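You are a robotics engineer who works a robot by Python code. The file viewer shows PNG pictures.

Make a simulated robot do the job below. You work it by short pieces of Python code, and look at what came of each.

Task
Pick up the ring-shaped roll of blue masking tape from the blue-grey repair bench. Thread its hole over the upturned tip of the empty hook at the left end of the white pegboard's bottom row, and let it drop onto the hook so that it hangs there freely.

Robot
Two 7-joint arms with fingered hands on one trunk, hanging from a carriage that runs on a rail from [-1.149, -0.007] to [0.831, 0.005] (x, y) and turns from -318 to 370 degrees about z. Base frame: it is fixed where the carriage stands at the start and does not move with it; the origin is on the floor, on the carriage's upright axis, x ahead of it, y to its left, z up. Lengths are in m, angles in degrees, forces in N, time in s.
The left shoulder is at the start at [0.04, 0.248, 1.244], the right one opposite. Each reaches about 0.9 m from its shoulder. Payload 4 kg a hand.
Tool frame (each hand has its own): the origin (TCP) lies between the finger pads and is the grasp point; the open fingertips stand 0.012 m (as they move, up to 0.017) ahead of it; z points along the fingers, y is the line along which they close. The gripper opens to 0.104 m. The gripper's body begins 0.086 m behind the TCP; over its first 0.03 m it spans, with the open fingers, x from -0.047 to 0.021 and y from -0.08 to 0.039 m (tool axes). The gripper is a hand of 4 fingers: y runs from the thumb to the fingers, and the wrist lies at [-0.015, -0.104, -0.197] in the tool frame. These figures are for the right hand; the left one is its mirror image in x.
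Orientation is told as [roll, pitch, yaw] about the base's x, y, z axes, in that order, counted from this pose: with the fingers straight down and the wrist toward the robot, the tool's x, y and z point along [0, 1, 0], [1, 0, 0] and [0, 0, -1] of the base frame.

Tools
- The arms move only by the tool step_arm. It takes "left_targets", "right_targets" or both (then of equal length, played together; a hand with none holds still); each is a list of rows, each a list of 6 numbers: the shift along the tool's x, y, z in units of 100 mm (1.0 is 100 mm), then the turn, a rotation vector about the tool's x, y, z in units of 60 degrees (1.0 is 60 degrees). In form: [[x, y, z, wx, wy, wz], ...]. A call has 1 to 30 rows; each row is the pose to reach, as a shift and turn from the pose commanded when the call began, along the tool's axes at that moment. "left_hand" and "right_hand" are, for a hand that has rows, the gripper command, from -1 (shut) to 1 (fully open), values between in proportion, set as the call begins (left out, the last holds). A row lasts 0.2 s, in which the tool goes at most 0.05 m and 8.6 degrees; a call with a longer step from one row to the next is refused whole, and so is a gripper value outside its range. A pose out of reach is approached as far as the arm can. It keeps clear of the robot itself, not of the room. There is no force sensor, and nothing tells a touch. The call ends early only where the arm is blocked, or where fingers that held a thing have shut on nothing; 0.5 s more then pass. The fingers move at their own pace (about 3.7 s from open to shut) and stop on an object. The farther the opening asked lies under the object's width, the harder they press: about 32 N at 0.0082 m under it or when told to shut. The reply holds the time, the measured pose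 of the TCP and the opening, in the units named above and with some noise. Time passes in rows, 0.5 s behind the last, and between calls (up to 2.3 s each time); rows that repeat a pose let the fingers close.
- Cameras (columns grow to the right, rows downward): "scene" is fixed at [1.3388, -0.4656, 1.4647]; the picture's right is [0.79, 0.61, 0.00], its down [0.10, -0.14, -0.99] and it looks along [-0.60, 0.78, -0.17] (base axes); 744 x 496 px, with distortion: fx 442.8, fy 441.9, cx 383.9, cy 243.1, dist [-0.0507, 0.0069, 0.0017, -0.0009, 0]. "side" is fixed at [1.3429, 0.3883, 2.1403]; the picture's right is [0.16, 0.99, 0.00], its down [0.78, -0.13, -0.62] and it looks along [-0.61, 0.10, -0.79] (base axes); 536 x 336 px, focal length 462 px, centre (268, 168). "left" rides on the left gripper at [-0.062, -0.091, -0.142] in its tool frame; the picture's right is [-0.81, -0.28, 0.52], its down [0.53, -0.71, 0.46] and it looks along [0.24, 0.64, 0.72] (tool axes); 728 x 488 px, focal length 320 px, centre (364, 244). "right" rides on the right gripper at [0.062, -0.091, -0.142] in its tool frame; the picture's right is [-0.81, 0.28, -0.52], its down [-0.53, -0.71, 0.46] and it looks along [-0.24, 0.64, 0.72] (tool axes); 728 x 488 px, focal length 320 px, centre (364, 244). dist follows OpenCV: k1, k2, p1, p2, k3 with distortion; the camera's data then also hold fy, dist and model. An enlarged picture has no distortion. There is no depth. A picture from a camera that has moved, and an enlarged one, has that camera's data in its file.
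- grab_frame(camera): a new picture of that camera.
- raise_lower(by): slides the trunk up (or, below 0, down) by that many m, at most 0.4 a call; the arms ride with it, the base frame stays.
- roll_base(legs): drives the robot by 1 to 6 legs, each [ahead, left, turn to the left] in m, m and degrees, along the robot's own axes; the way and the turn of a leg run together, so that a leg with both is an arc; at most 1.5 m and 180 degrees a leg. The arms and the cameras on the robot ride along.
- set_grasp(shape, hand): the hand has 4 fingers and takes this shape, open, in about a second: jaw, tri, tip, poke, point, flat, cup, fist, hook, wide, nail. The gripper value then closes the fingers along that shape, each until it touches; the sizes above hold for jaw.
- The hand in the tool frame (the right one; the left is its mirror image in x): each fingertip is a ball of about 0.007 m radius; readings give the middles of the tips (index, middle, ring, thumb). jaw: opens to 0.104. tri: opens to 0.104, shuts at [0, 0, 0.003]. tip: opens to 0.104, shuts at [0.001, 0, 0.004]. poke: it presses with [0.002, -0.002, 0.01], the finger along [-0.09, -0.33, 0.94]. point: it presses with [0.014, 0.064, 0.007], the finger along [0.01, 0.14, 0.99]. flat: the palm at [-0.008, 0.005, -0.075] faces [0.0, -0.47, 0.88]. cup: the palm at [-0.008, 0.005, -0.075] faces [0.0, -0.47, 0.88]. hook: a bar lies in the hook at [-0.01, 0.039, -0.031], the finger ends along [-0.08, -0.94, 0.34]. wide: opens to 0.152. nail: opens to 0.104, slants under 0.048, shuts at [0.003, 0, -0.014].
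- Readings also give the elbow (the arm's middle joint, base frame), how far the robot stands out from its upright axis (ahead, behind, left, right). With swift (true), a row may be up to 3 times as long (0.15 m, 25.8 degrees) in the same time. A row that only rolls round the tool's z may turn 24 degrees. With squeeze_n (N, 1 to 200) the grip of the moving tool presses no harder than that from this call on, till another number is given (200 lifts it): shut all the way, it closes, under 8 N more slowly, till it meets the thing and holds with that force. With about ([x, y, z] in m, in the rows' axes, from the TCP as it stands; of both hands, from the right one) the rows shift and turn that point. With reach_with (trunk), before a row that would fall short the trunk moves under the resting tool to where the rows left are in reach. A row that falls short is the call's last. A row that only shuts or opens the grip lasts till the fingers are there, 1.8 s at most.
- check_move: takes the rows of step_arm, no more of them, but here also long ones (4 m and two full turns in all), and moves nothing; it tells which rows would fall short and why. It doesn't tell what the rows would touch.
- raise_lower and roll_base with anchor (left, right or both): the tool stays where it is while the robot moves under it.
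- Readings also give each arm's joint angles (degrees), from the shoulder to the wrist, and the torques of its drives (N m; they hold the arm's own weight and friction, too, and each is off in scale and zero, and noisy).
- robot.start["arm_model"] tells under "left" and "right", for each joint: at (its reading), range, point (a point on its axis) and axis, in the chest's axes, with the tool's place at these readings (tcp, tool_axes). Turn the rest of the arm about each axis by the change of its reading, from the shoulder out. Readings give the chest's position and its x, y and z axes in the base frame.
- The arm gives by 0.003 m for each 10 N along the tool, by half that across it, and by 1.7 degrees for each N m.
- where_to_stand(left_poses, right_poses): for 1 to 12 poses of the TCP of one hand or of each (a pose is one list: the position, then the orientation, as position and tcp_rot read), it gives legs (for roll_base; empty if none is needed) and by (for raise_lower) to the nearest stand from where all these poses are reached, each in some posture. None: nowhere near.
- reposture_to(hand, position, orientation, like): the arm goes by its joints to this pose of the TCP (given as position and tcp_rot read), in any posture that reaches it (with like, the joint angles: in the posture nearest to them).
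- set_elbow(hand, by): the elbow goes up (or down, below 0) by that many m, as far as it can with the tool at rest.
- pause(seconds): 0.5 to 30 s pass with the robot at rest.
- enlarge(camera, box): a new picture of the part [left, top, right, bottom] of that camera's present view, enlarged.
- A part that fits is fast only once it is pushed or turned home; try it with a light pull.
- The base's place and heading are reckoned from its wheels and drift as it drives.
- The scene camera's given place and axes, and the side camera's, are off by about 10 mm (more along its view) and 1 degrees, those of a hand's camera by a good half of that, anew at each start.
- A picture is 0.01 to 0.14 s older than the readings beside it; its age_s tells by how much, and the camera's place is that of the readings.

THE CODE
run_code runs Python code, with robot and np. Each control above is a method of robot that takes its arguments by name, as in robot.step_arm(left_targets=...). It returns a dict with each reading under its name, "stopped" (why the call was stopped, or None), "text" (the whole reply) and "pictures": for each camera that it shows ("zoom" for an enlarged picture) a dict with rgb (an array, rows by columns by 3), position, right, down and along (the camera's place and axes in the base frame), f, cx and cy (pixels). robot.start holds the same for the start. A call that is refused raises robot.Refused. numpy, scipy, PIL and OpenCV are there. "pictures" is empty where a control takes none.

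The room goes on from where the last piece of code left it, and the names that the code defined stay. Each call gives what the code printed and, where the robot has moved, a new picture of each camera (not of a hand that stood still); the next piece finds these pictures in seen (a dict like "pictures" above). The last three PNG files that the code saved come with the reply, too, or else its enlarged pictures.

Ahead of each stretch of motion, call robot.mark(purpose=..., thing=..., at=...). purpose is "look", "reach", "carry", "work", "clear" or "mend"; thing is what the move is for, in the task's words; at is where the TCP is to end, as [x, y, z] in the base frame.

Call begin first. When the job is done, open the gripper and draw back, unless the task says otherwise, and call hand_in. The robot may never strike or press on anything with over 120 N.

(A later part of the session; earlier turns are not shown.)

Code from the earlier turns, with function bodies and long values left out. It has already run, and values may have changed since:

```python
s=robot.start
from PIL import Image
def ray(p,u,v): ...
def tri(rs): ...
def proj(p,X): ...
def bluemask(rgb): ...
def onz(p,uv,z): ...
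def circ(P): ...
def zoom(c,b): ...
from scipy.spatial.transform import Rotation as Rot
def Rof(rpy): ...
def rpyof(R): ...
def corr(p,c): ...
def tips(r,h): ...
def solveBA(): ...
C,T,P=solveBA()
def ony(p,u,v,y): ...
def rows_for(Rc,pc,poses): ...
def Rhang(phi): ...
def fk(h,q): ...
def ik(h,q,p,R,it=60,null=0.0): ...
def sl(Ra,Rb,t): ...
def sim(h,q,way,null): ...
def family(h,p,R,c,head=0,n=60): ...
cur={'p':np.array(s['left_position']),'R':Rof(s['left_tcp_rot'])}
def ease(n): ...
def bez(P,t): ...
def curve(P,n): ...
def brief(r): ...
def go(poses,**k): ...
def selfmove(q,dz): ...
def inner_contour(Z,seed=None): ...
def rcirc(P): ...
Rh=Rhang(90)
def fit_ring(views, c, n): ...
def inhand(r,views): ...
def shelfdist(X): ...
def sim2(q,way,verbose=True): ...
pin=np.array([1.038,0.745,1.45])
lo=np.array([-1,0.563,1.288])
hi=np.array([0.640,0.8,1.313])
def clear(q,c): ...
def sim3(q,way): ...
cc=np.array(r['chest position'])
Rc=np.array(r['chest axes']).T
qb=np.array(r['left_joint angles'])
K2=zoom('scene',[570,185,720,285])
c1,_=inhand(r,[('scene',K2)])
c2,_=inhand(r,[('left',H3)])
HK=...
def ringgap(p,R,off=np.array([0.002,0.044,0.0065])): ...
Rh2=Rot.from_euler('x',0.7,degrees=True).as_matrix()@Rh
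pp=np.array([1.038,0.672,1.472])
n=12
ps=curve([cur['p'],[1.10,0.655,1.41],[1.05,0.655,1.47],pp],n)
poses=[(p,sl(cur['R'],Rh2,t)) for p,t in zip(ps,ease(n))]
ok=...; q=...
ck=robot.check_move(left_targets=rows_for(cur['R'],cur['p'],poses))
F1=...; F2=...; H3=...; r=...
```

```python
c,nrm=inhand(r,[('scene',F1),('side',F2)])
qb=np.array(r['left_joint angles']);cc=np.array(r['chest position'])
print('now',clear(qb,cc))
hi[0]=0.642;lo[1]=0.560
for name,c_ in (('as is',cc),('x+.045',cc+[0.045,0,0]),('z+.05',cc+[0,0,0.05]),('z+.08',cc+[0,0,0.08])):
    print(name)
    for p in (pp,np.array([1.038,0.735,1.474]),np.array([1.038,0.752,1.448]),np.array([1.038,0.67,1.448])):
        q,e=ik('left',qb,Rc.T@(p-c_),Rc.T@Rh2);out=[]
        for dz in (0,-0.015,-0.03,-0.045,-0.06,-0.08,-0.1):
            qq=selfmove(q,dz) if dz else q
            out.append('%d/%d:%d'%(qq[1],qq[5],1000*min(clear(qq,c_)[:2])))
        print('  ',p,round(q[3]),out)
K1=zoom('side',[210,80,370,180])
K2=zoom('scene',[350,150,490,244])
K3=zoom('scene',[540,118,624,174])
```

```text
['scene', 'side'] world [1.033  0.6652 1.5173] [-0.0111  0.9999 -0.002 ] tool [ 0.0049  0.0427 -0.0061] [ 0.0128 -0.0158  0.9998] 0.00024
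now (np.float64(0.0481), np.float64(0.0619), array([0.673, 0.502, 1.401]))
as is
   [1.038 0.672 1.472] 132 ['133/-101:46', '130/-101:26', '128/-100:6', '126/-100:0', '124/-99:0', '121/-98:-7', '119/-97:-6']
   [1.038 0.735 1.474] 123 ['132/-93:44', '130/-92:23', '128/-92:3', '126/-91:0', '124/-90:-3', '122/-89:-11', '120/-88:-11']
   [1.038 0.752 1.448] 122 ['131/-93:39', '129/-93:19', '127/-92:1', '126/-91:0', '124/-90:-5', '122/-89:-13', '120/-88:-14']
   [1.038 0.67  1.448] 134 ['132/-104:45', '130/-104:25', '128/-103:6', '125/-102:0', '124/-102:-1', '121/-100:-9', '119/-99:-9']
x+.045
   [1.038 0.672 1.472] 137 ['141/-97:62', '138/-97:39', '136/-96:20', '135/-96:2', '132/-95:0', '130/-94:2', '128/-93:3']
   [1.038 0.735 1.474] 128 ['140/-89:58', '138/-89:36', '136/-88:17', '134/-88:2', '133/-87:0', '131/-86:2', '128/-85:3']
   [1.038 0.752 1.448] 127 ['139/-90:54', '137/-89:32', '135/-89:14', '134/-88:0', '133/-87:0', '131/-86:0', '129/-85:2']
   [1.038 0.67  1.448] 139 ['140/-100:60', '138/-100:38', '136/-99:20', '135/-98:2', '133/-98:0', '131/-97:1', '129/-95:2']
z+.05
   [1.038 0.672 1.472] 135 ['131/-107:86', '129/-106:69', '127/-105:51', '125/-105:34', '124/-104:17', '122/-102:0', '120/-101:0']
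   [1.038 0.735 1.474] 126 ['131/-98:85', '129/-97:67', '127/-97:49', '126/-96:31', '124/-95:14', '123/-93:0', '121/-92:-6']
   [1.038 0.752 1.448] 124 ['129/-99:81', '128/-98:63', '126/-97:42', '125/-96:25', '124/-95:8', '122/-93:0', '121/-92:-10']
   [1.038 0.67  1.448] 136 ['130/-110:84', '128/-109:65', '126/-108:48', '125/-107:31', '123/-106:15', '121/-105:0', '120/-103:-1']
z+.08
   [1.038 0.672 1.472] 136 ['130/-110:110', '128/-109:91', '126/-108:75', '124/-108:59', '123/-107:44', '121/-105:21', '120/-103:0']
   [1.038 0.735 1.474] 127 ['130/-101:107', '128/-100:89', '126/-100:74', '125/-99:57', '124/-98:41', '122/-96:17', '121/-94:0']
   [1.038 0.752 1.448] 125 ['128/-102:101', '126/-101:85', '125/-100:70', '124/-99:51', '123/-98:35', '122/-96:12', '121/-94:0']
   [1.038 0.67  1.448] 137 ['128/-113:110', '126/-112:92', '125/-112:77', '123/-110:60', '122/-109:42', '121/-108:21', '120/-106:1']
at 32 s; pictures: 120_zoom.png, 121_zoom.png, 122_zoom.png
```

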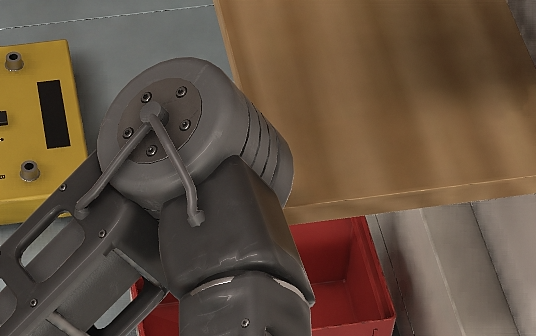

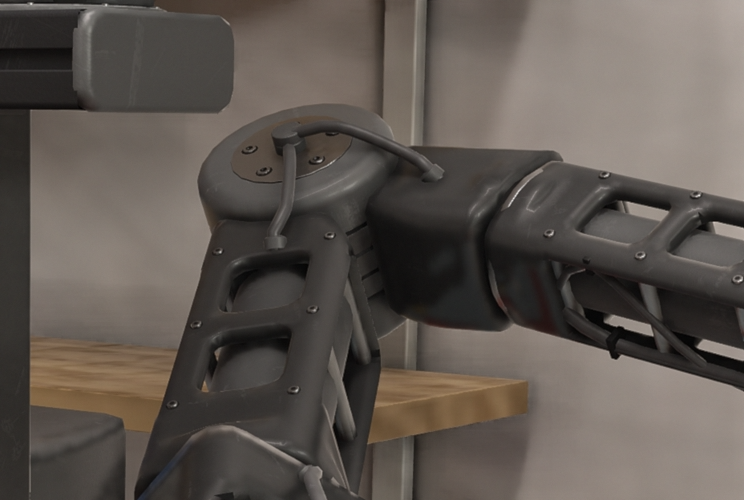

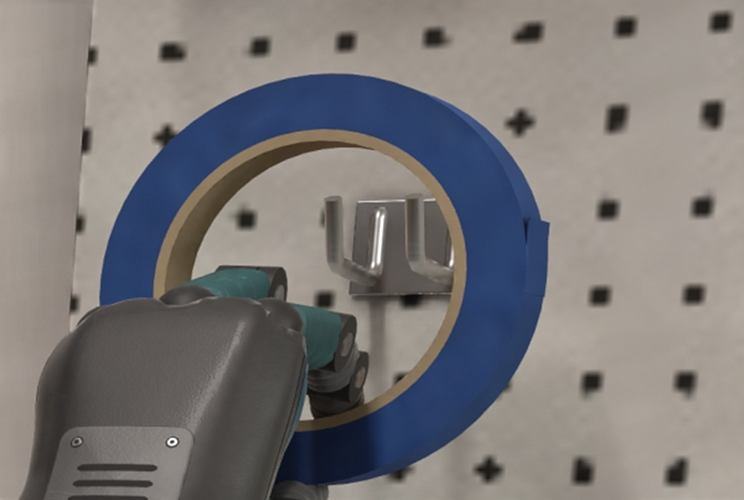

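```python
K4=zoom('side',[375,215,455,275])
f2=corr(F2,C['side']);k3=corr(K3,C['scene']);h3=corr(H3,C['left'])
for n_,a,b in [('midPIP',(278,290),(100,207)),('idxPIP',(346,345),(107,259))]:
    X,e=tri([ray(k3,*a),ray(f2,*b)]);print(n_,X,X-c,e)
def onx(p,u,v,x):
    o,d=ray(p,u,v);return o+d*(x-o[0])/d[0]
print('midDIP',onx(f2,164,212,1.0365)-c,'top of PIP',ony(k3,250,267,0.637)-c)
print('goggle low',ony(corr(F1,C['scene']),320,86,0.72))
Lp=corr(robot.grab_frame(camera='left')['pictures']['left'],C['left'])
print(proj(h3,[P['tipR'],P['tipL'],P['pTR']]))
```

```text
midPIP [1.0324 0.6409 1.5135] [-0.0006 -0.0243 -0.0038] [0.0001347944758060488, 0.0001347944758062364]
idxPIP [1.0508 0.6414 1.4987] [ 0.0177 -0.0238 -0.0186] [6.756215196130162e-05, 6.756215196096279e-05]
midDIP [ 0.0035  0.0056 -0.01  ] top of PIP [-0.0075 -0.0282  0.0023]
goggle low [1.0367 0.72   1.6141]
[[367.1687 326.8413]
 [296.1439 370.1649]
 [472.1246 392.6728]]
at 32 s; pictures: 123_zoom.png
```

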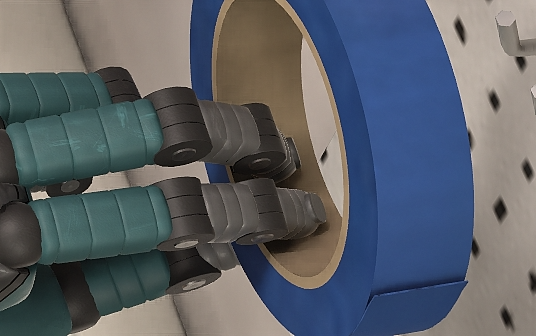

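```python
robot.mark(purpose='carry',thing='roll of blue masking tape',at=[1.0393,0.7485,1.450])
p1=np.array([1.0393,0.700,1.4735])
r=go([(p,Rh2) for p in curve([cur['p'],p1],3)])
qb=np.array(r['left_joint angles']);print(clear(qb,np.array(r['chest position'])))
F1=zoom('scene',[540,113,630,173])
F2=zoom('side',[390,185,530,275])
c,nrm=inhand(r,[('scene',F1),('side',F2)])
```

```text
stopped None
time: 32.8
left_position: [1.0382, 0.6995, 1.4744]
left_tcp_rot: [-169.5, -89.0, -100.5]
left_grip_width: 0.0092
left_shape: tri
left_fingertips: [[-0.0092, 0.0095, 0.0036], [0.009, 0.0097, 0.0049], [0.0248, -0.0055, -0.0647], [-0.0006, -0.0151, 0.0031]]
left_joint angles: [47.4, 132.7, -43.4, 128.2, -8.4, -98.2, 93.5]
left_joint torques: [0.49, 7.09, 9.49, -3.51, -0.7, -0.09, 0.02]
left_elbow: [0.6726, 0.5085, 1.3972]
right_position: [1.3803, -0.0237, 1.1263]
left joints allow a turn about the tool's z of: [250.0, -30.0]
trunk travel left (down, up): [-0.366, 0.397]
robot x, y, heading: [0.7745, 0.0032, 0.8]
stands out: [0.682, 0.159, 0.706, 0.421]
chest position: [0.7747, 0.0042, 1.2425]
chest axes: [[0.9999, 0.012, 0.0], [-0.012, 0.9999, -0.0001], [0.0, 0.0001, 1.0]]
(np.float64(0.0434), np.float64(0.056), array([0.673, 0.504, 1.397]))
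['scene', 'side'] world [1.0342 0.6936 1.5176] [-0.0083  1.      0.0002] tool [ 0.0039  0.0433 -0.0052] [ 0.0083 -0.0169  0.9998] 0.00016
at 33 s; pictures: scene, left, side, 126_zoom.png, 127_zoom.png
```

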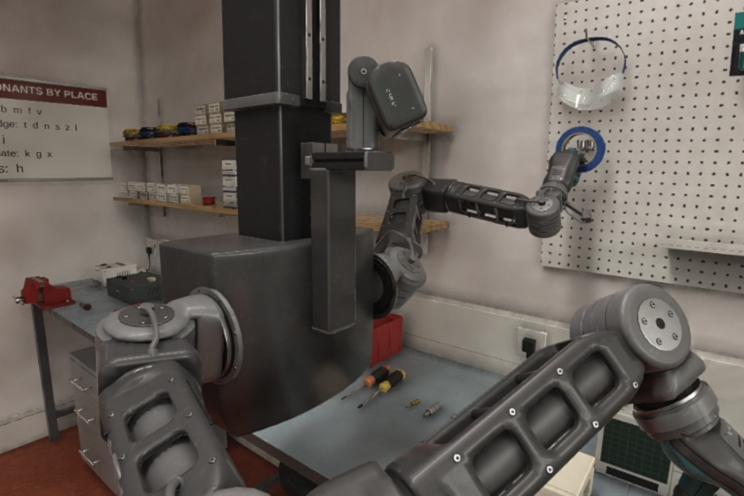

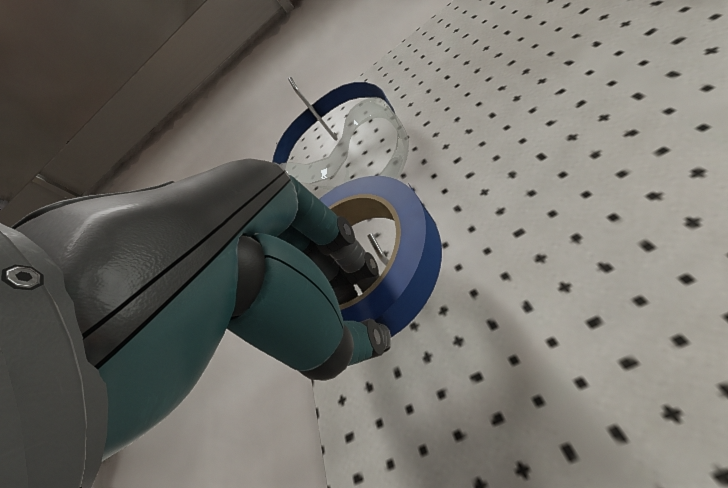

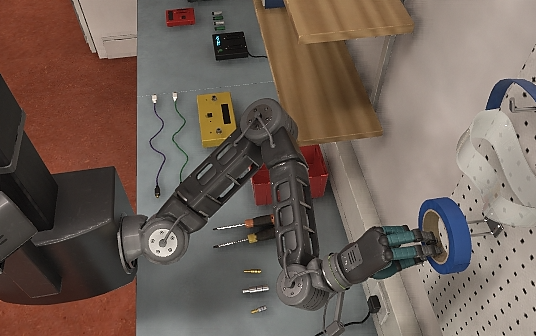

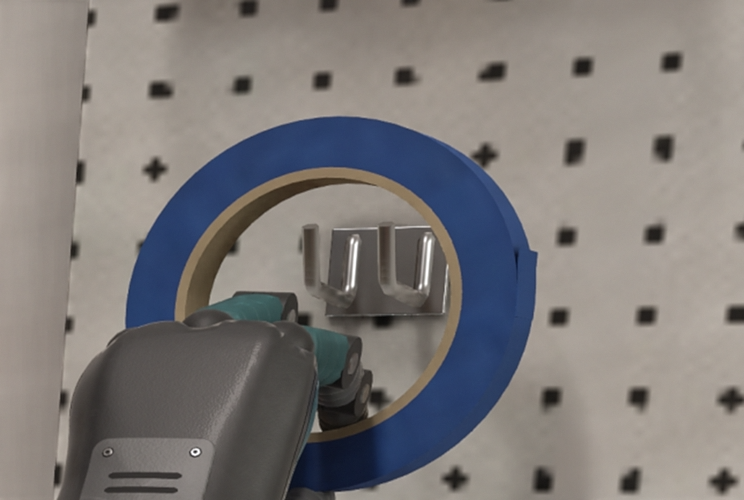

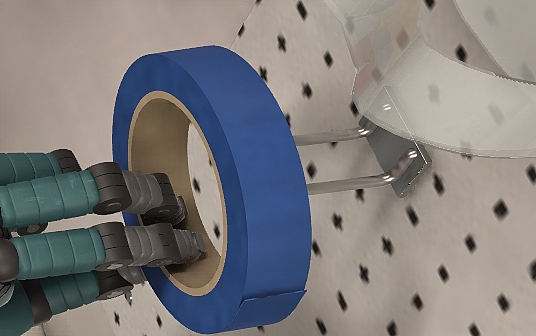

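```python
x=1.0393
path=[[x,0.704,1.4735],[x,0.711,1.4735],[x,0.720,1.4735],[x,0.729,1.4735],[x,0.737,1.4735],[x,0.743,1.4725],[x,0.7465,1.469],[x,0.748,1.463],[x,0.748,1.457],[x,0.748,1.453],[x,0.748,1.4515]]
robot.mark(purpose='carry',thing='roll of blue masking tape onto the hook',at=path[-1])
r=go([(np.array(p),Rh2) for p in path])
qb=np.array(r['left_joint angles']);print(clear(qb,np.array(r['chest position'])))
F1=zoom('scene',[540,122,636,186])
F2=zoom('side',[410,190,536,270])
H3=zoom('left',[270,150,500,304])
c,nrm=inhand(r,[('scene',F1),('side',F2)])
```

```text
stopped None
time: 35.4
left_position: [1.039, 0.7477, 1.4525]
left_tcp_rot: [-169.8, -89.1, -100.4]
left_grip_width: 0.0091
left_shape: tri
left_fingertips: [[-0.0092, 0.0095, 0.0036], [0.0098, 0.0114, 0.0035], [0.0248, -0.0055, -0.0647], [-0.0001, -0.0155, 0.0026]]
left_joint angles: [47.3, 131.3, -50.0, 122.2, -12.3, -94.2, 99.2]
left_joint torques: [0.73, 7.63, 9.78, -3.23, -0.68, -0.2, 0.01]
left_elbow: [0.6784, 0.5109, 1.393]
right_position: [1.3803, -0.0237, 1.1263]
left joints allow a turn about the tool's z of: [280.0, -40.0]
trunk travel left (down, up): [-0.366, 0.397]
robot x, y, heading: [0.7745, 0.0032, 0.8]
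stands out: [0.682, 0.158, 0.754, 0.421]
chest position: [0.7747, 0.0042, 1.2426]
chest axes: [[0.9999, 0.0121, 0.0], [-0.0121, 0.9999, -0.0001], [0.0, 0.0001, 1.0]]
(np.float64(0.0365), np.float64(0.0484), array([0.678, 0.511, 1.39 ]))
['scene', 'side'] world [1.0351 0.7422 1.497 ] [ 0.003   1.     -0.0071] tool [ 0.0038  0.0446 -0.0048] [ 0.0006 -0.0226  0.9997] 0.00014
at 35 s; pictures: scene, left, side, 130_zoom.png, 131_zoom.png, 132_zoom.png
```

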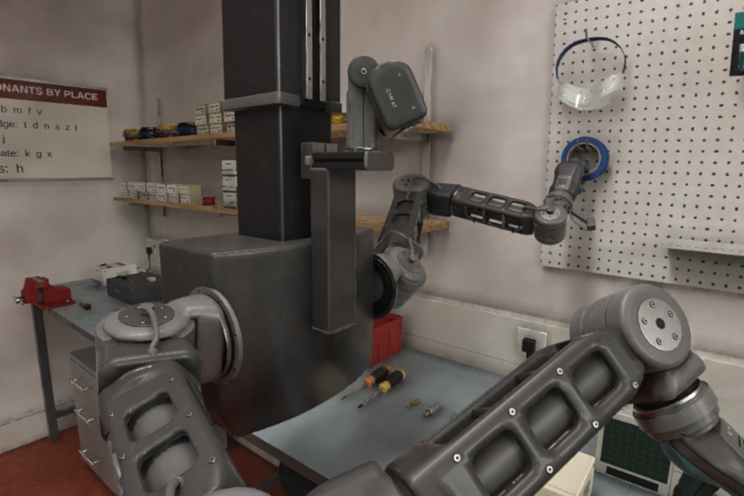

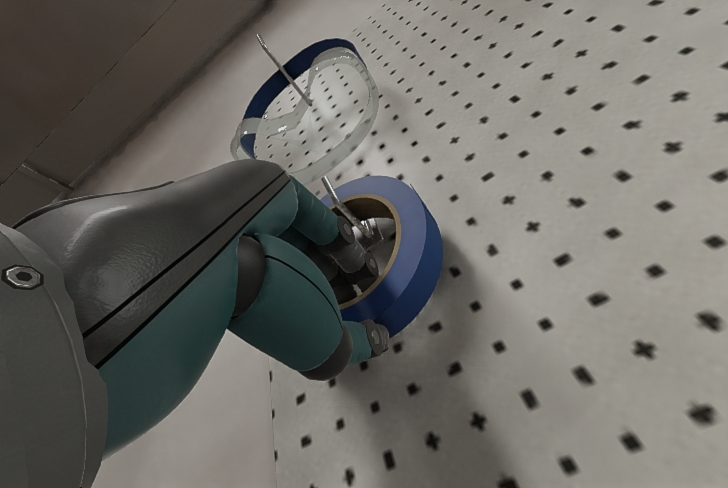

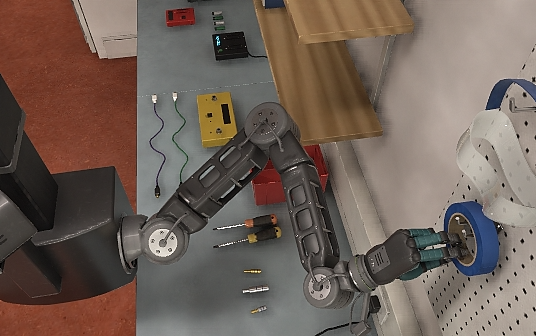

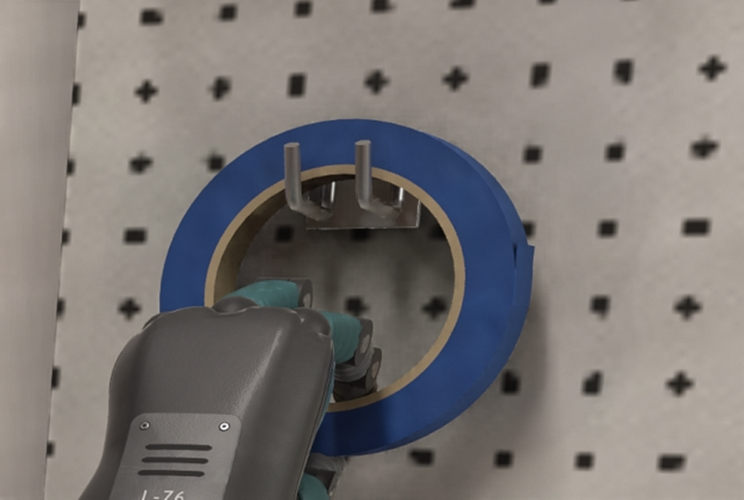

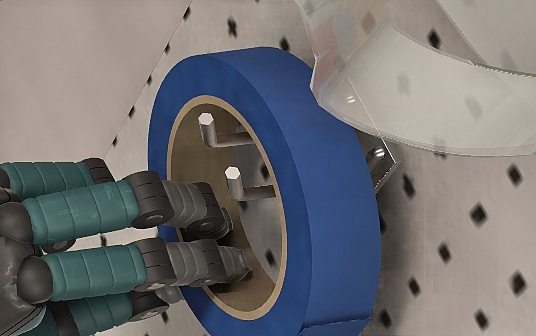

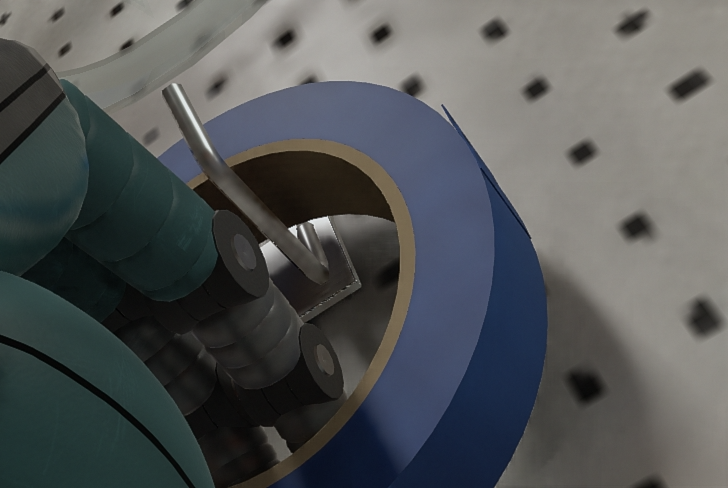

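```python
robot.mark(purpose='clear',thing='roll of blue masking tape',at=cur['p'].tolist())
r=go([(cur['p'],Rh2)],left_hand=-0.05)
F1=zoom('scene',[540,122,642,190])
F2=zoom('side',[410,190,536,270])
H3=zoom('left',[230,150,590,391])
c,nrm=inhand(r,[('scene',F1),('side',F2)])
qb=np.array(r['left_joint angles']);cc=np.array(r['chest position'])
def retreat(end,yaw,pitch,n=10):
    ps=curve([cur['p'],cur['p']+[0,-0.07,0],cur['p']+[0,-0.085,0],end],n)
    Re=Rot.from_euler('xz',[pitch,yaw],degrees=True).as_matrix()@Rh2
    ts=np.clip((ease(n)-0.2)/0.8,0,1)
    return [(p,sl(Rh2,Re,t)) for p,t in zip(ps,ts)]
for end,yaw,pitch in (([1.06,0.64,1.45],-15,0),([1.08,0.63,1.45],-20,0),([1.08,0.63,1.44],-20,-10)):
    q=qb.copy();print(end,yaw,pitch)
    for p,R in retreat(end,yaw,pitch):
        q,e=ik('left',q,Rc.T@(p-cc),Rc.T@R);print('  ',p.round(3),q.round(),clear(q,cc)[0])
```

```text
stopped None
time: 36.7
left_position: [1.0389, 0.7478, 1.4528]
left_tcp_rot: [-169.3, -89.1, -100.7]
left_grip_width: 0.0496
left_shape: tri
left_fingertips: [[-0.0094, 0.0326, 0.0045], [0.0093, 0.0304, 0.0037], [0.0254, -0.007, -0.056], [-0.0001, -0.0329, 0.0029]]
left_joint angles: [47.3, 131.4, -49.9, 122.2, -12.3, -94.2, 99.2]
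left_joint torques: [0.67, 7.76, 9.34, -3.19, -0.54, -0.13, 0.01]
left_elbow: [0.6784, 0.5109, 1.393]
right_position: [1.3804, -0.0236, 1.1263]
left joints allow a turn about the tool's z of: [280.0, -40.0]
trunk travel left (down, up): [-0.366, 0.397]
robot x, y, heading: [0.7745, 0.0032, 0.8]
stands out: [0.682, 0.158, 0.754, 0.421]
chest position: [0.7747, 0.0043, 1.2426]
chest axes: [[0.9999, 0.012, 0.0], [-0.012, 0.9999, 0.0], [0.0, 0.0, 1.0]]
['scene', 'side'] world [1.0334 0.7475 1.4912] [-0.0076  0.999  -0.0433] tool [0.0054 0.0384 0.0003] [ 0.0077 -0.0587  0.9982] 0.00015
[1.06, 0.64, 1.45] -15 0
   [1.039 0.745 1.451] [ 47. 132. -50. 123. -12. -94.  99.] 0.0374
   [1.039 0.736 1.451] [ 47. 132. -49. 124. -12. -96.  98.] 0.038
   [1.039 0.724 1.451] [ 48. 132. -49. 126. -11. -97.  97.] 0.039
   [1.04  0.708 1.451] [ 49. 134. -49. 129. -11. -96.  98.] 0.0414
   [1.04  0.691 1.451] [ 51. 135. -49. 133. -10. -95.  99.] 0.0429
   [1.042 0.675 1.451] [ 52. 136. -49. 136. -10. -94.  99.] 0.043
   [1.046 0.66  1.451] [ 53. 137. -48. 138. -10. -94. 100.] 0.0427
   [1.053 0.649 1.451] [ 53. 136. -48. 139. -10. -93. 100.] 0.0417
   [1.058 0.642 1.45 ] [ 53. 136. -47. 140. -10. -93. 100.] 0.0407
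   [1.06 0.64 1.45] [ 53. 136. -47. 140. -10. -93. 100.] 0.0403
[1.08, 0.63, 1.45] -20 0
   [1.039 0.744 1.451] [ 47. 132. -50. 123. -12. -95.  99.] 0.0374
   [1.039 0.734 1.451] [ 48. 132. -49. 124. -12. -96.  98.] 0.0381
   [1.039 0.72  1.451] [ 48. 132. -48. 127. -11. -97.  97.] 0.0392
   [1.04  0.702 1.451] [ 50. 134. -49. 131. -11. -96.  98.] 0.042
   [1.043 0.682 1.451] [ 52. 136. -49. 134. -10. -94.  99.] 0.0427
   [1.049 0.664 1.451] [ 53. 136. -48. 137. -10. -93. 100.] 0.042
   [1.059 0.649 1.451] [ 53. 136. -48. 139. -10. -92. 101.] 0.0403
   [1.07  0.639 1.45 ] [ 53. 135. -47. 140. -10. -91. 102.] 0.038
   [1.077 0.632 1.45 ] [ 53. 135. -46. 140. -11. -90. 102.] 0.0357
   [1.08 0.63 1.45] [ 53. 134. -46. 140. -11. -90. 102.] 0.0347
[1.08, 0.63, 1.44] -20 -10
   [1.039 0.744 1.451] [ 47. 132. -50. 123. -12. -95.  99.] 0.0374
   [1.039 0.734 1.451] [ 48. 132. -49. 125. -12. -96.  98.] 0.0381
   [1.039 0.719 1.451] [ 48. 132. -48. 127. -11. -97.  97.] 0.039
   [1.04  0.701 1.451] [ 50. 134. -48. 131.  -8. -95.  97.] 0.0406
   [1.043 0.682 1.451] [ 53. 136. -47. 135.  -5. -93.  97.] 0.0406
   [1.049 0.664 1.449] [ 55. 136. -46. 137.  -3. -91.  96.] 0.0382
   [1.059 0.649 1.446] [ 56. 136. -44. 139.  -0. -90.  96.] 0.0334
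   [1.07  0.639 1.443] [ 56. 135. -43. 140.   2. -88.  96.] 0.0281
   [1.077 0.632 1.441] [ 57. 134. -42. 140.   3. -87.  96.] 0.0244
   [1.08 0.63 1.44] [ 57. 134. -42. 141.   3. -87.  96.] 0.023
at 37 s; pictures: scene, left, side, 135_zoom.png, 136_zoom.png, 137_zoom.png
```

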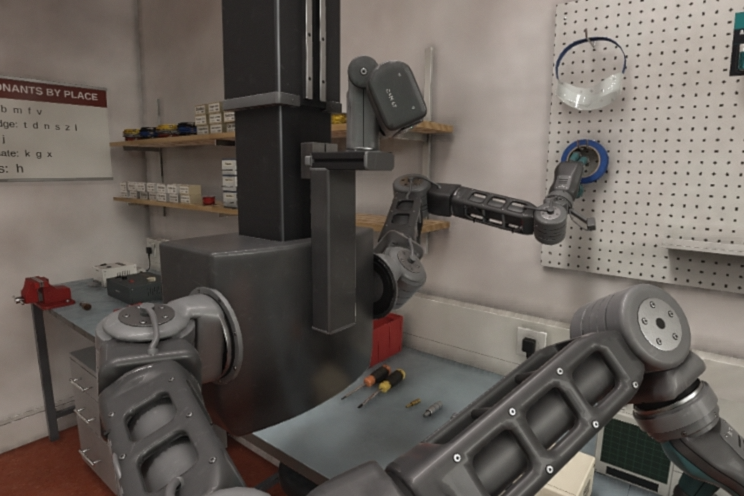

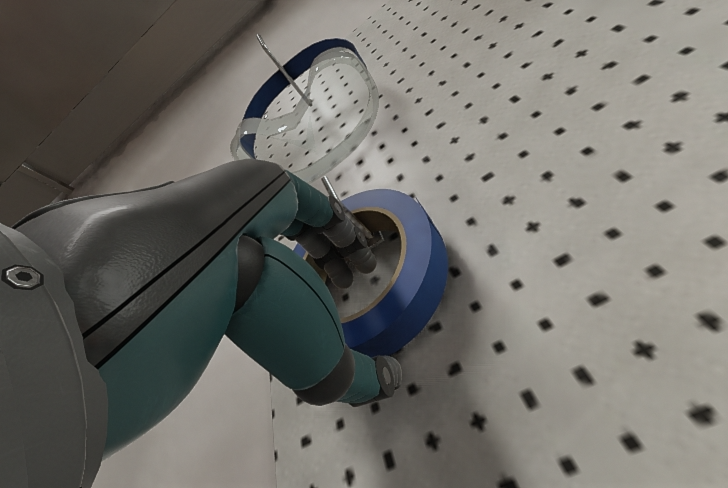

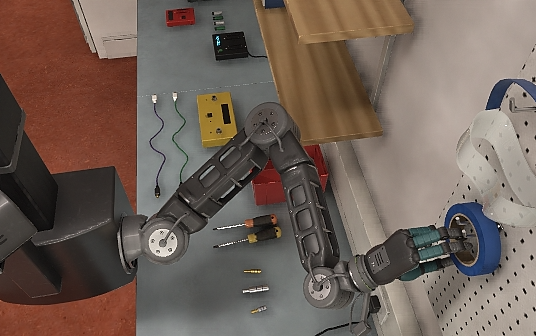

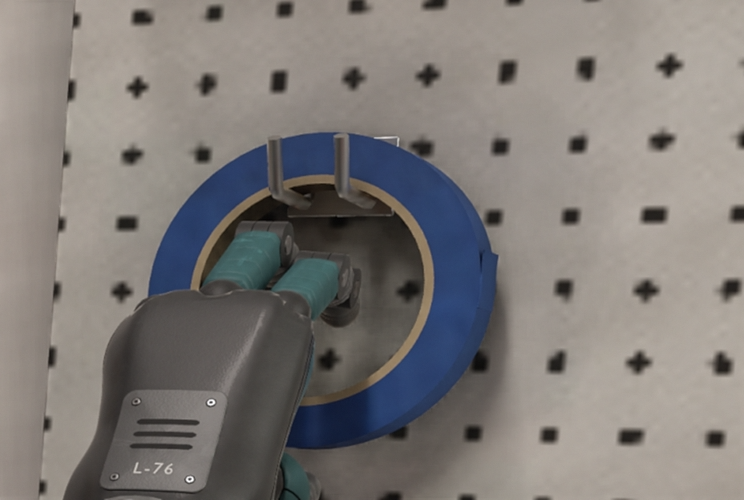

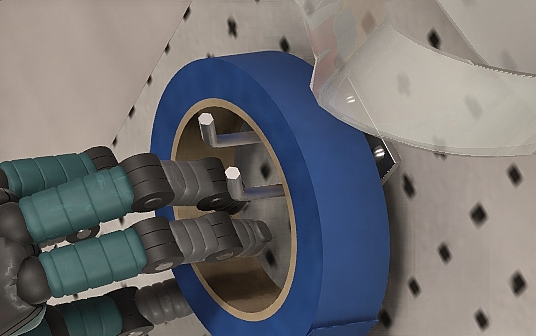

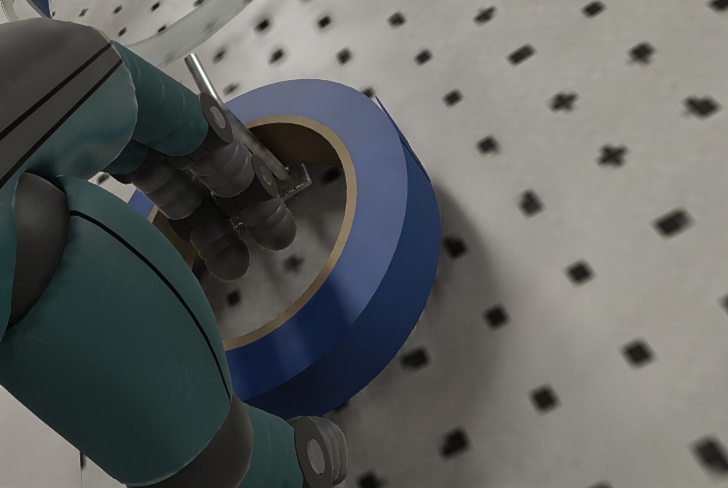

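```python
def soft(q):
    for i in range(25):
        if q[1]<=132.7 and q[5]>=-100.7: break
        q=selfmove(q,-0.002)
    return q
res=[]
for x_ in (1.06,1.09,1.12):
  for z_ in (1.455,1.48):
    for yaw,pitch in ((-10,0),(-20,0),(-10,8),(-20,8)):
        q=qb.copy();dm=9;q4=0;q6=0
        for p,R in retreat([x_,0.635,z_],yaw,pitch):
            q,e=ik('left',q,Rc.T@(p-cc),Rc.T@R);q=soft(q);dm=min(dm,*clear(q,cc)[:2]);q4=max(q4,q[3]);q6=min(q6,q[5])
        res.append((float(dm),x_,z_,yaw,pitch,round(q4),round(q6),q.round()))
for a in sorted(res,key=lambda a:-a[0]):print(a)
```

```text
(0.0297, 1.06, 1.48, -10, 8, 137, -99, array([ 51., 132., -45., 137., -18., -98.,  95.]))
(0.0269, 1.09, 1.48, -10, 8, 134, -100, array([  44.,  127.,  -39.,  133.,  -18., -100.,   93.]))
(0.0252, 1.06, 1.455, -10, 8, 138, -100, array([  51.,  131.,  -49.,  138.,  -21., -100.,   96.]))
(0.0205, 1.06, 1.48, -10, 0, 137, -98, array([ 53., 131., -40., 137.,  -7., -96.,  90.]))
(0.0203, 1.09, 1.48, -10, 0, 135, -99, array([ 46., 126., -34., 133.,  -8., -98.,  89.]))
(0.0187, 1.12, 1.48, -10, 0, 133, -101, array([ 41., 119., -29., 129., -11., -99.,  85.]))
(0.0179, 1.06, 1.455, -10, 0, 139, -99, array([ 53., 130., -44., 139., -10., -99.,  92.]))
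(0.0147, 1.12, 1.455, -20, 8, 135, -98, array([ 46., 125., -45., 133., -24., -94., 102.]))
(0.0144, 1.12, 1.48, -20, 8, 134, -98, array([ 47., 126., -41., 131., -21., -91., 100.]))
(0.0122, 1.09, 1.455, -10, 0, 135, -101, array([  48.,  125.,  -39.,  135.,  -11., -101.,   90.]))
(0.0104, 1.09, 1.48, -20, 8, 136, -98, array([ 55., 130., -47., 135., -21., -88., 100.]))
(0.0103, 1.09, 1.455, -20, 8, 137, -97, array([ 54., 130., -51., 137., -24., -91., 102.]))
(0.0071, 1.12, 1.48, -20, 0, 135, -98, array([ 50., 125., -37., 132., -10., -88.,  94.]))
(0.0064, 1.12, 1.455, -20, 0, 135, -98, array([ 49., 125., -41., 134., -13., -91.,  97.]))
(0.0054, 1.12, 1.48, -10, 8, 133, -101, array([ 44., 118., -36., 128., -23., -99.,  86.]))
(0.004, 1.09, 1.48, -20, 0, 137, -97, array([ 57., 130., -43., 136.,  -9., -86.,  95.]))
(0.0031, 1.09, 1.455, -20, 0, 138, -97, array([ 57., 129., -47., 138., -13., -88.,  97.]))
(0.0004, 1.12, 1.455, -10, 0, 134, -101, array([  49.,  114.,  -38.,  131.,  -18., -100.,   82.]))
(0.0001, 1.09, 1.455, -10, 8, 135, -101, array([  50.,  123.,  -46.,  134.,  -25., -101.,   90.]))
(0.0, 1.06, 1.455, -20, 0, 141, -97, array([ 68., 133., -54., 141., -14., -84.,  94.]))
(0.0, 1.06, 1.455, -20, 8, 140, -97, array([ 65., 132., -59., 140., -26., -87., 100.]))
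(0.0, 1.06, 1.48, -20, 0, 139, -97, array([ 67., 133., -49., 139., -10., -82.,  92.]))
(0.0, 1.06, 1.48, -20, 8, 139, -97, array([ 65., 133., -54., 139., -23., -84.,  98.]))
(0.0, 1.12, 1.455, -10, 8, 133, -101, array([  50.,  114.,  -44.,  130.,  -29., -100.,   85.]))
at 37 s; pictures: none, as the robot has not moved
```

```python
best=None
for end,yaw,pitch in (([1.07,0.635,1.49],-10,10),([1.075,0.63,1.50],-10,10),([1.07,0.63,1.50],-11,14),([1.075,0.625,1.51],-11,14)):
    q=qb.copy();dm=9;q4=0;q6=0
    for p,R in retreat(end,yaw,pitch):
        q,e=ik('left',q,Rc.T@(p-cc),Rc.T@R);q=soft(q);dm=min(dm,*clear(q,cc)[:2]);q4=max(q4,q[3]);q6=min(q6,q[5])
    print(end,yaw,pitch,dm,q4,q6,q.round())
    if q4<135.6 and (best is None or dm>best[0]):best=(dm,end,yaw,pitch)
poses=retreat(*best[1:]);print(best,np.array([p for p,_ in poses]))
ck=robot.check_move(left_targets=rows_for(cur['R'],cur['p'],poses));print(ck['text'])
if ck['text'].startswith('every row') and best[0]>0.025:
    robot.mark(purpose='clear',thing='roll of blue masking tape',at=list(best[1]))
    r=go(poses)
    print(clear(np.array(r['left_joint angles']),np.array(r['chest position'])))
F1=zoom('scene',[520,80,690,194])
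F2=zoom('side',[410,190,536,270])
H3=zoom('left',[280,220,640,461])
```

```text
[1.07, 0.635, 1.49] -10 10 0.0318 134.95199512614224 -99.58232733786974 [ 48. 131. -42. 134. -20. -98.  94.]
[1.075, 0.63, 1.5] -10 10 0.033 134.57490821035128 -99.95321790038683 [ 47. 130. -39. 134. -18. -97.  93.]
[1.07, 0.63, 1.5] -11 14 0.0335 134.65076337487113 -99.83286604824193 [ 48. 132. -43. 134. -24. -97.  96.]
[1.075, 0.625, 1.51] -11 14 0.0365 134.32058447083767 -100.14746294848506 [ 47. 131. -40. 133. -22. -97.  95.]
(np.float64(0.0365), [1.075, 0.625, 1.51], -11, 14) [[1.0393 0.7437 1.4515]
 [1.0393 0.732  1.4515]
 [1.0395 0.7148 1.4519]
 [1.0406 0.6941 1.4536]
 [1.0443 0.6726 1.4597]
 [1.0516 0.6549 1.4717]
 [1.0602 0.6421 1.4858]
 [1.0678 0.6329 1.4982]
 [1.073  0.6271 1.5068]
 [1.075  0.625  1.51  ]]
every row is in reach
left fingertips at the last pose, as now bent (base frame): [[1.083, 0.619, 1.543], [1.065, 0.623, 1.542], [1.04, 0.579, 1.49], [1.077, 0.636, 1.48]]
stopped None
time: 39.1
left_position: [1.074, 0.6256, 1.5105]
left_tcp_rot: [-179.6, -75.3, -101.1]
left_grip_width: 0.0498
left_shape: tri
left_fingertips: [[-0.0094, 0.0326, 0.0045], [0.0093, 0.0304, 0.0037], [0.0254, -0.007, -0.056], [-0.0001, -0.0329, 0.0029]]
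left_joint angles: [47.4, 130.2, -40.5, 133.0, -23.0, -96.8, 94.0]
left_joint torques: [1.13, 6.39, 8.45, -3.58, -0.37, -0.03, 0.0]
left_elbow: [0.6811, 0.5127, 1.3904]
right_position: [1.3805, -0.0236, 1.1264]
left joints allow a turn about the tool's z of: [230.0, -40.0]
trunk travel left (down, up): [-0.366, 0.397]
robot x, y, heading: [0.7745, 0.0032, 0.8]
stands out: [0.682, 0.148, 0.64, 0.421]
chest position: [0.7748, 0.0043, 1.243]
chest axes: [[0.9999, 0.0121, 0.0001], [-0.0121, 0.9999, 0.0], [-0.0001, 0.0, 1.0]]
(np.float64(0.0329), np.float64(0.0502), array([0.682, 0.512, 1.392]))
at 39 s; pictures: scene, left, side, 141_zoom.png, 142_zoom.png, 143_zoom.png
```

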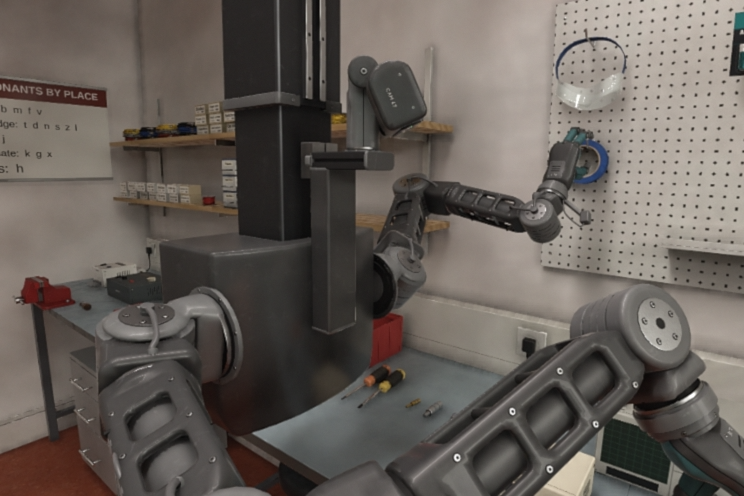

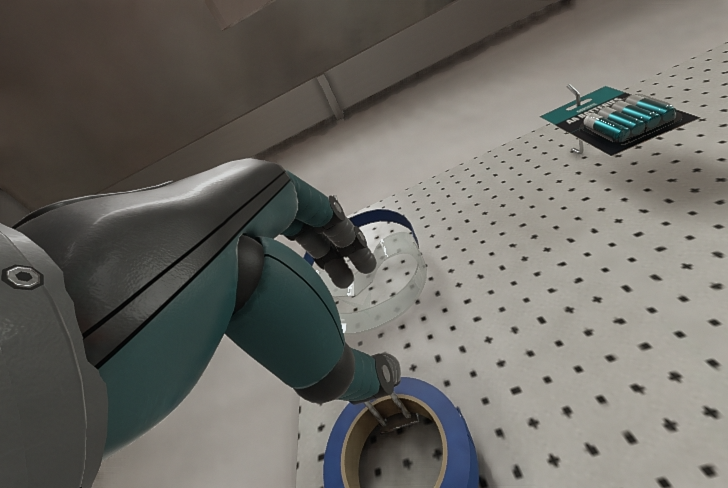

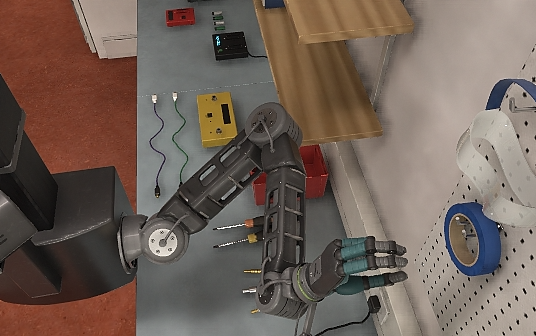

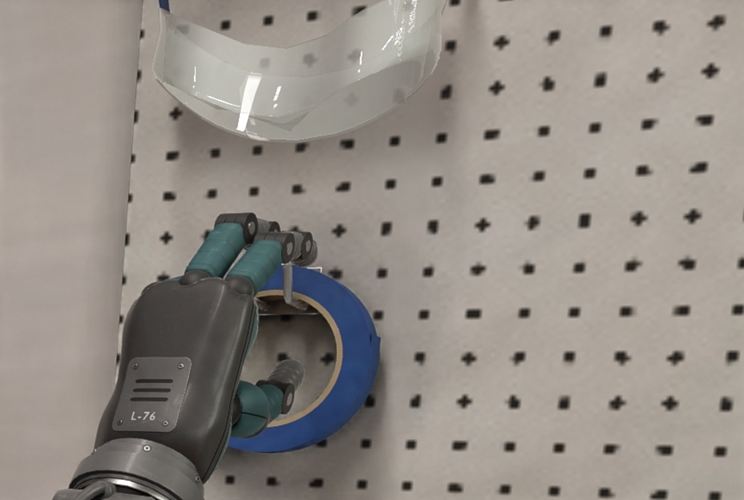

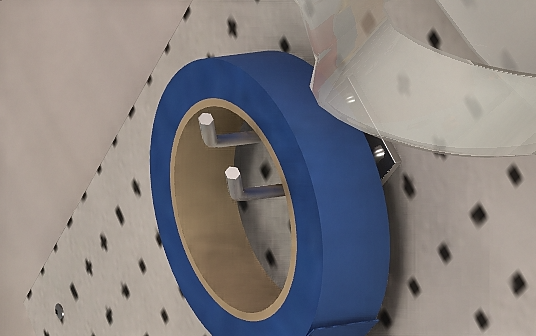

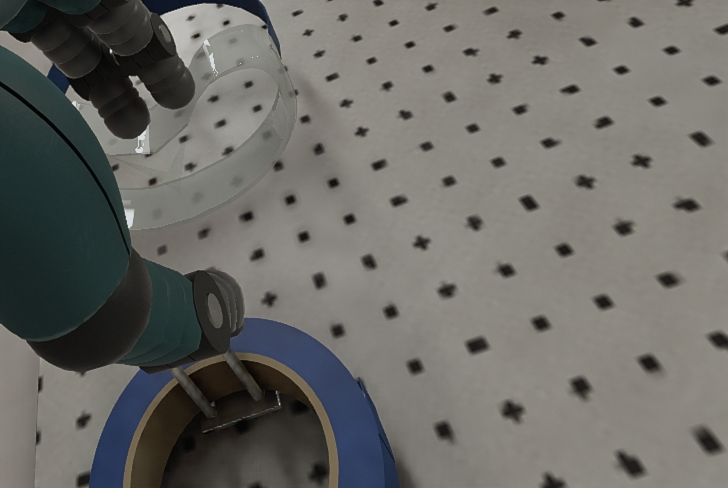

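```python
G1=zoom('scene',[520,80,690,194]);G2=zoom('side',[410,190,536,270])
for a,b in ((F1,F2),(G1,G2)):
    uv=inner_contour(a);uv=uv[uv[:,1]>250]
    print(fit_ring([('scene',a,uv),('side',b,inner_contour(b))],np.array([1.034,0.747,1.491]),[0,1,0]))
ims=[]
for k in ('scene','side'):
    a=s['pictures'][k]['rgb'];b=robot.grab_frame(camera=k)['pictures'][k]['rgb']
    Image.fromarray(np.hstack([a,b]).astype(np.uint8)).save('cmp_%s.png'%k)
Image.fromarray(G2['rgb'].astype(np.uint8)).save('final.png')
```

```text
(array([1.0336, 0.7474, 1.4912]), array([-0.0073,  0.999 , -0.0432]), np.float64(0.00018063640896177555))
(array([1.0336, 0.7474, 1.4912]), array([-0.0068,  0.9991, -0.0428]), np.float64(0.0001548641817663357))
at 39 s; pictures: cmp_scene.png, cmp_side.png, final.png
```

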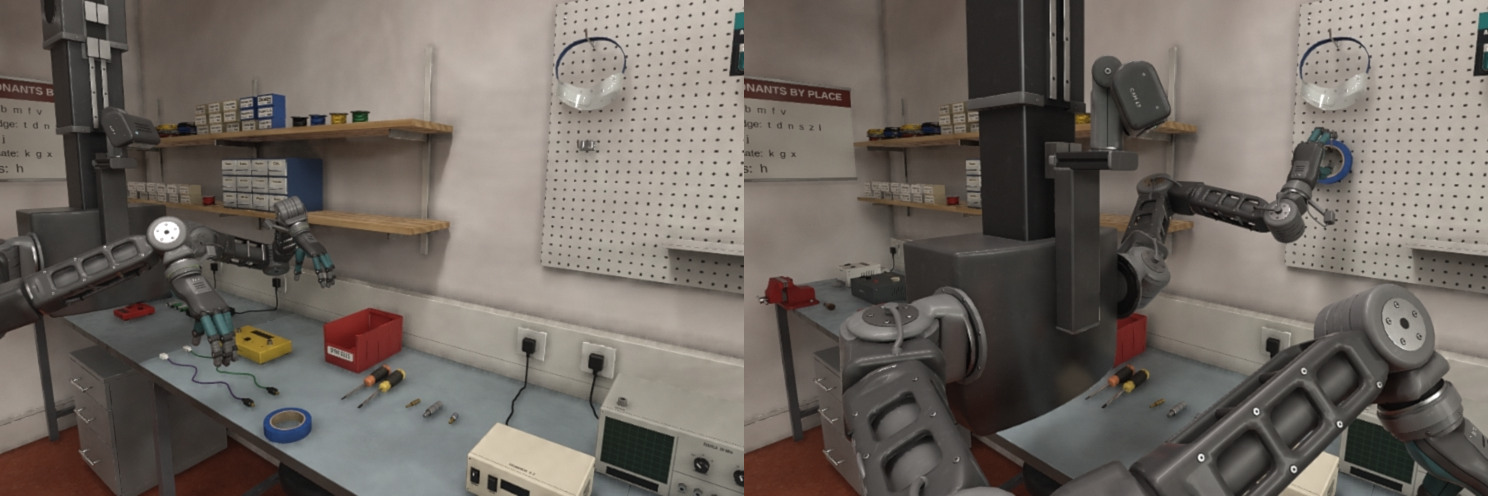

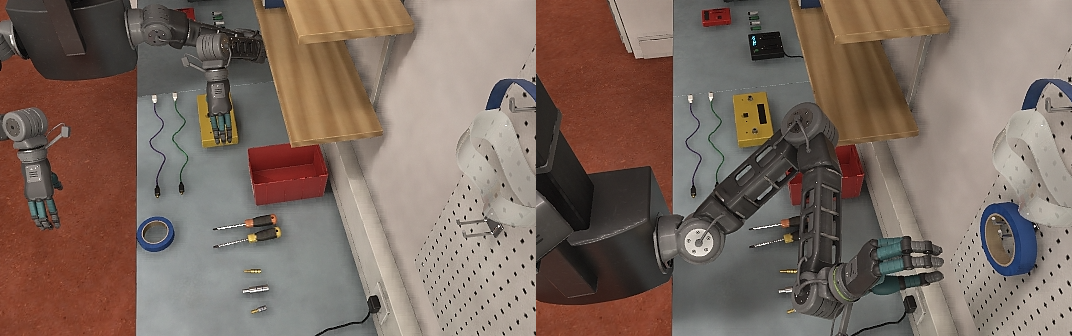

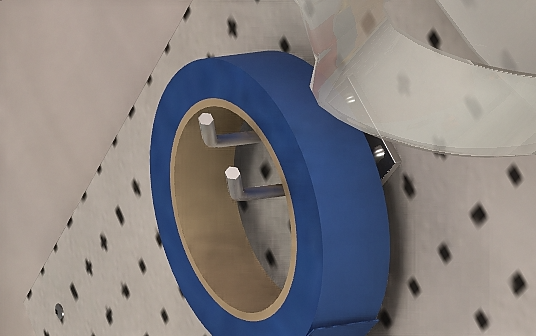

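Request:
hand_in()

```text
Handed in.
```

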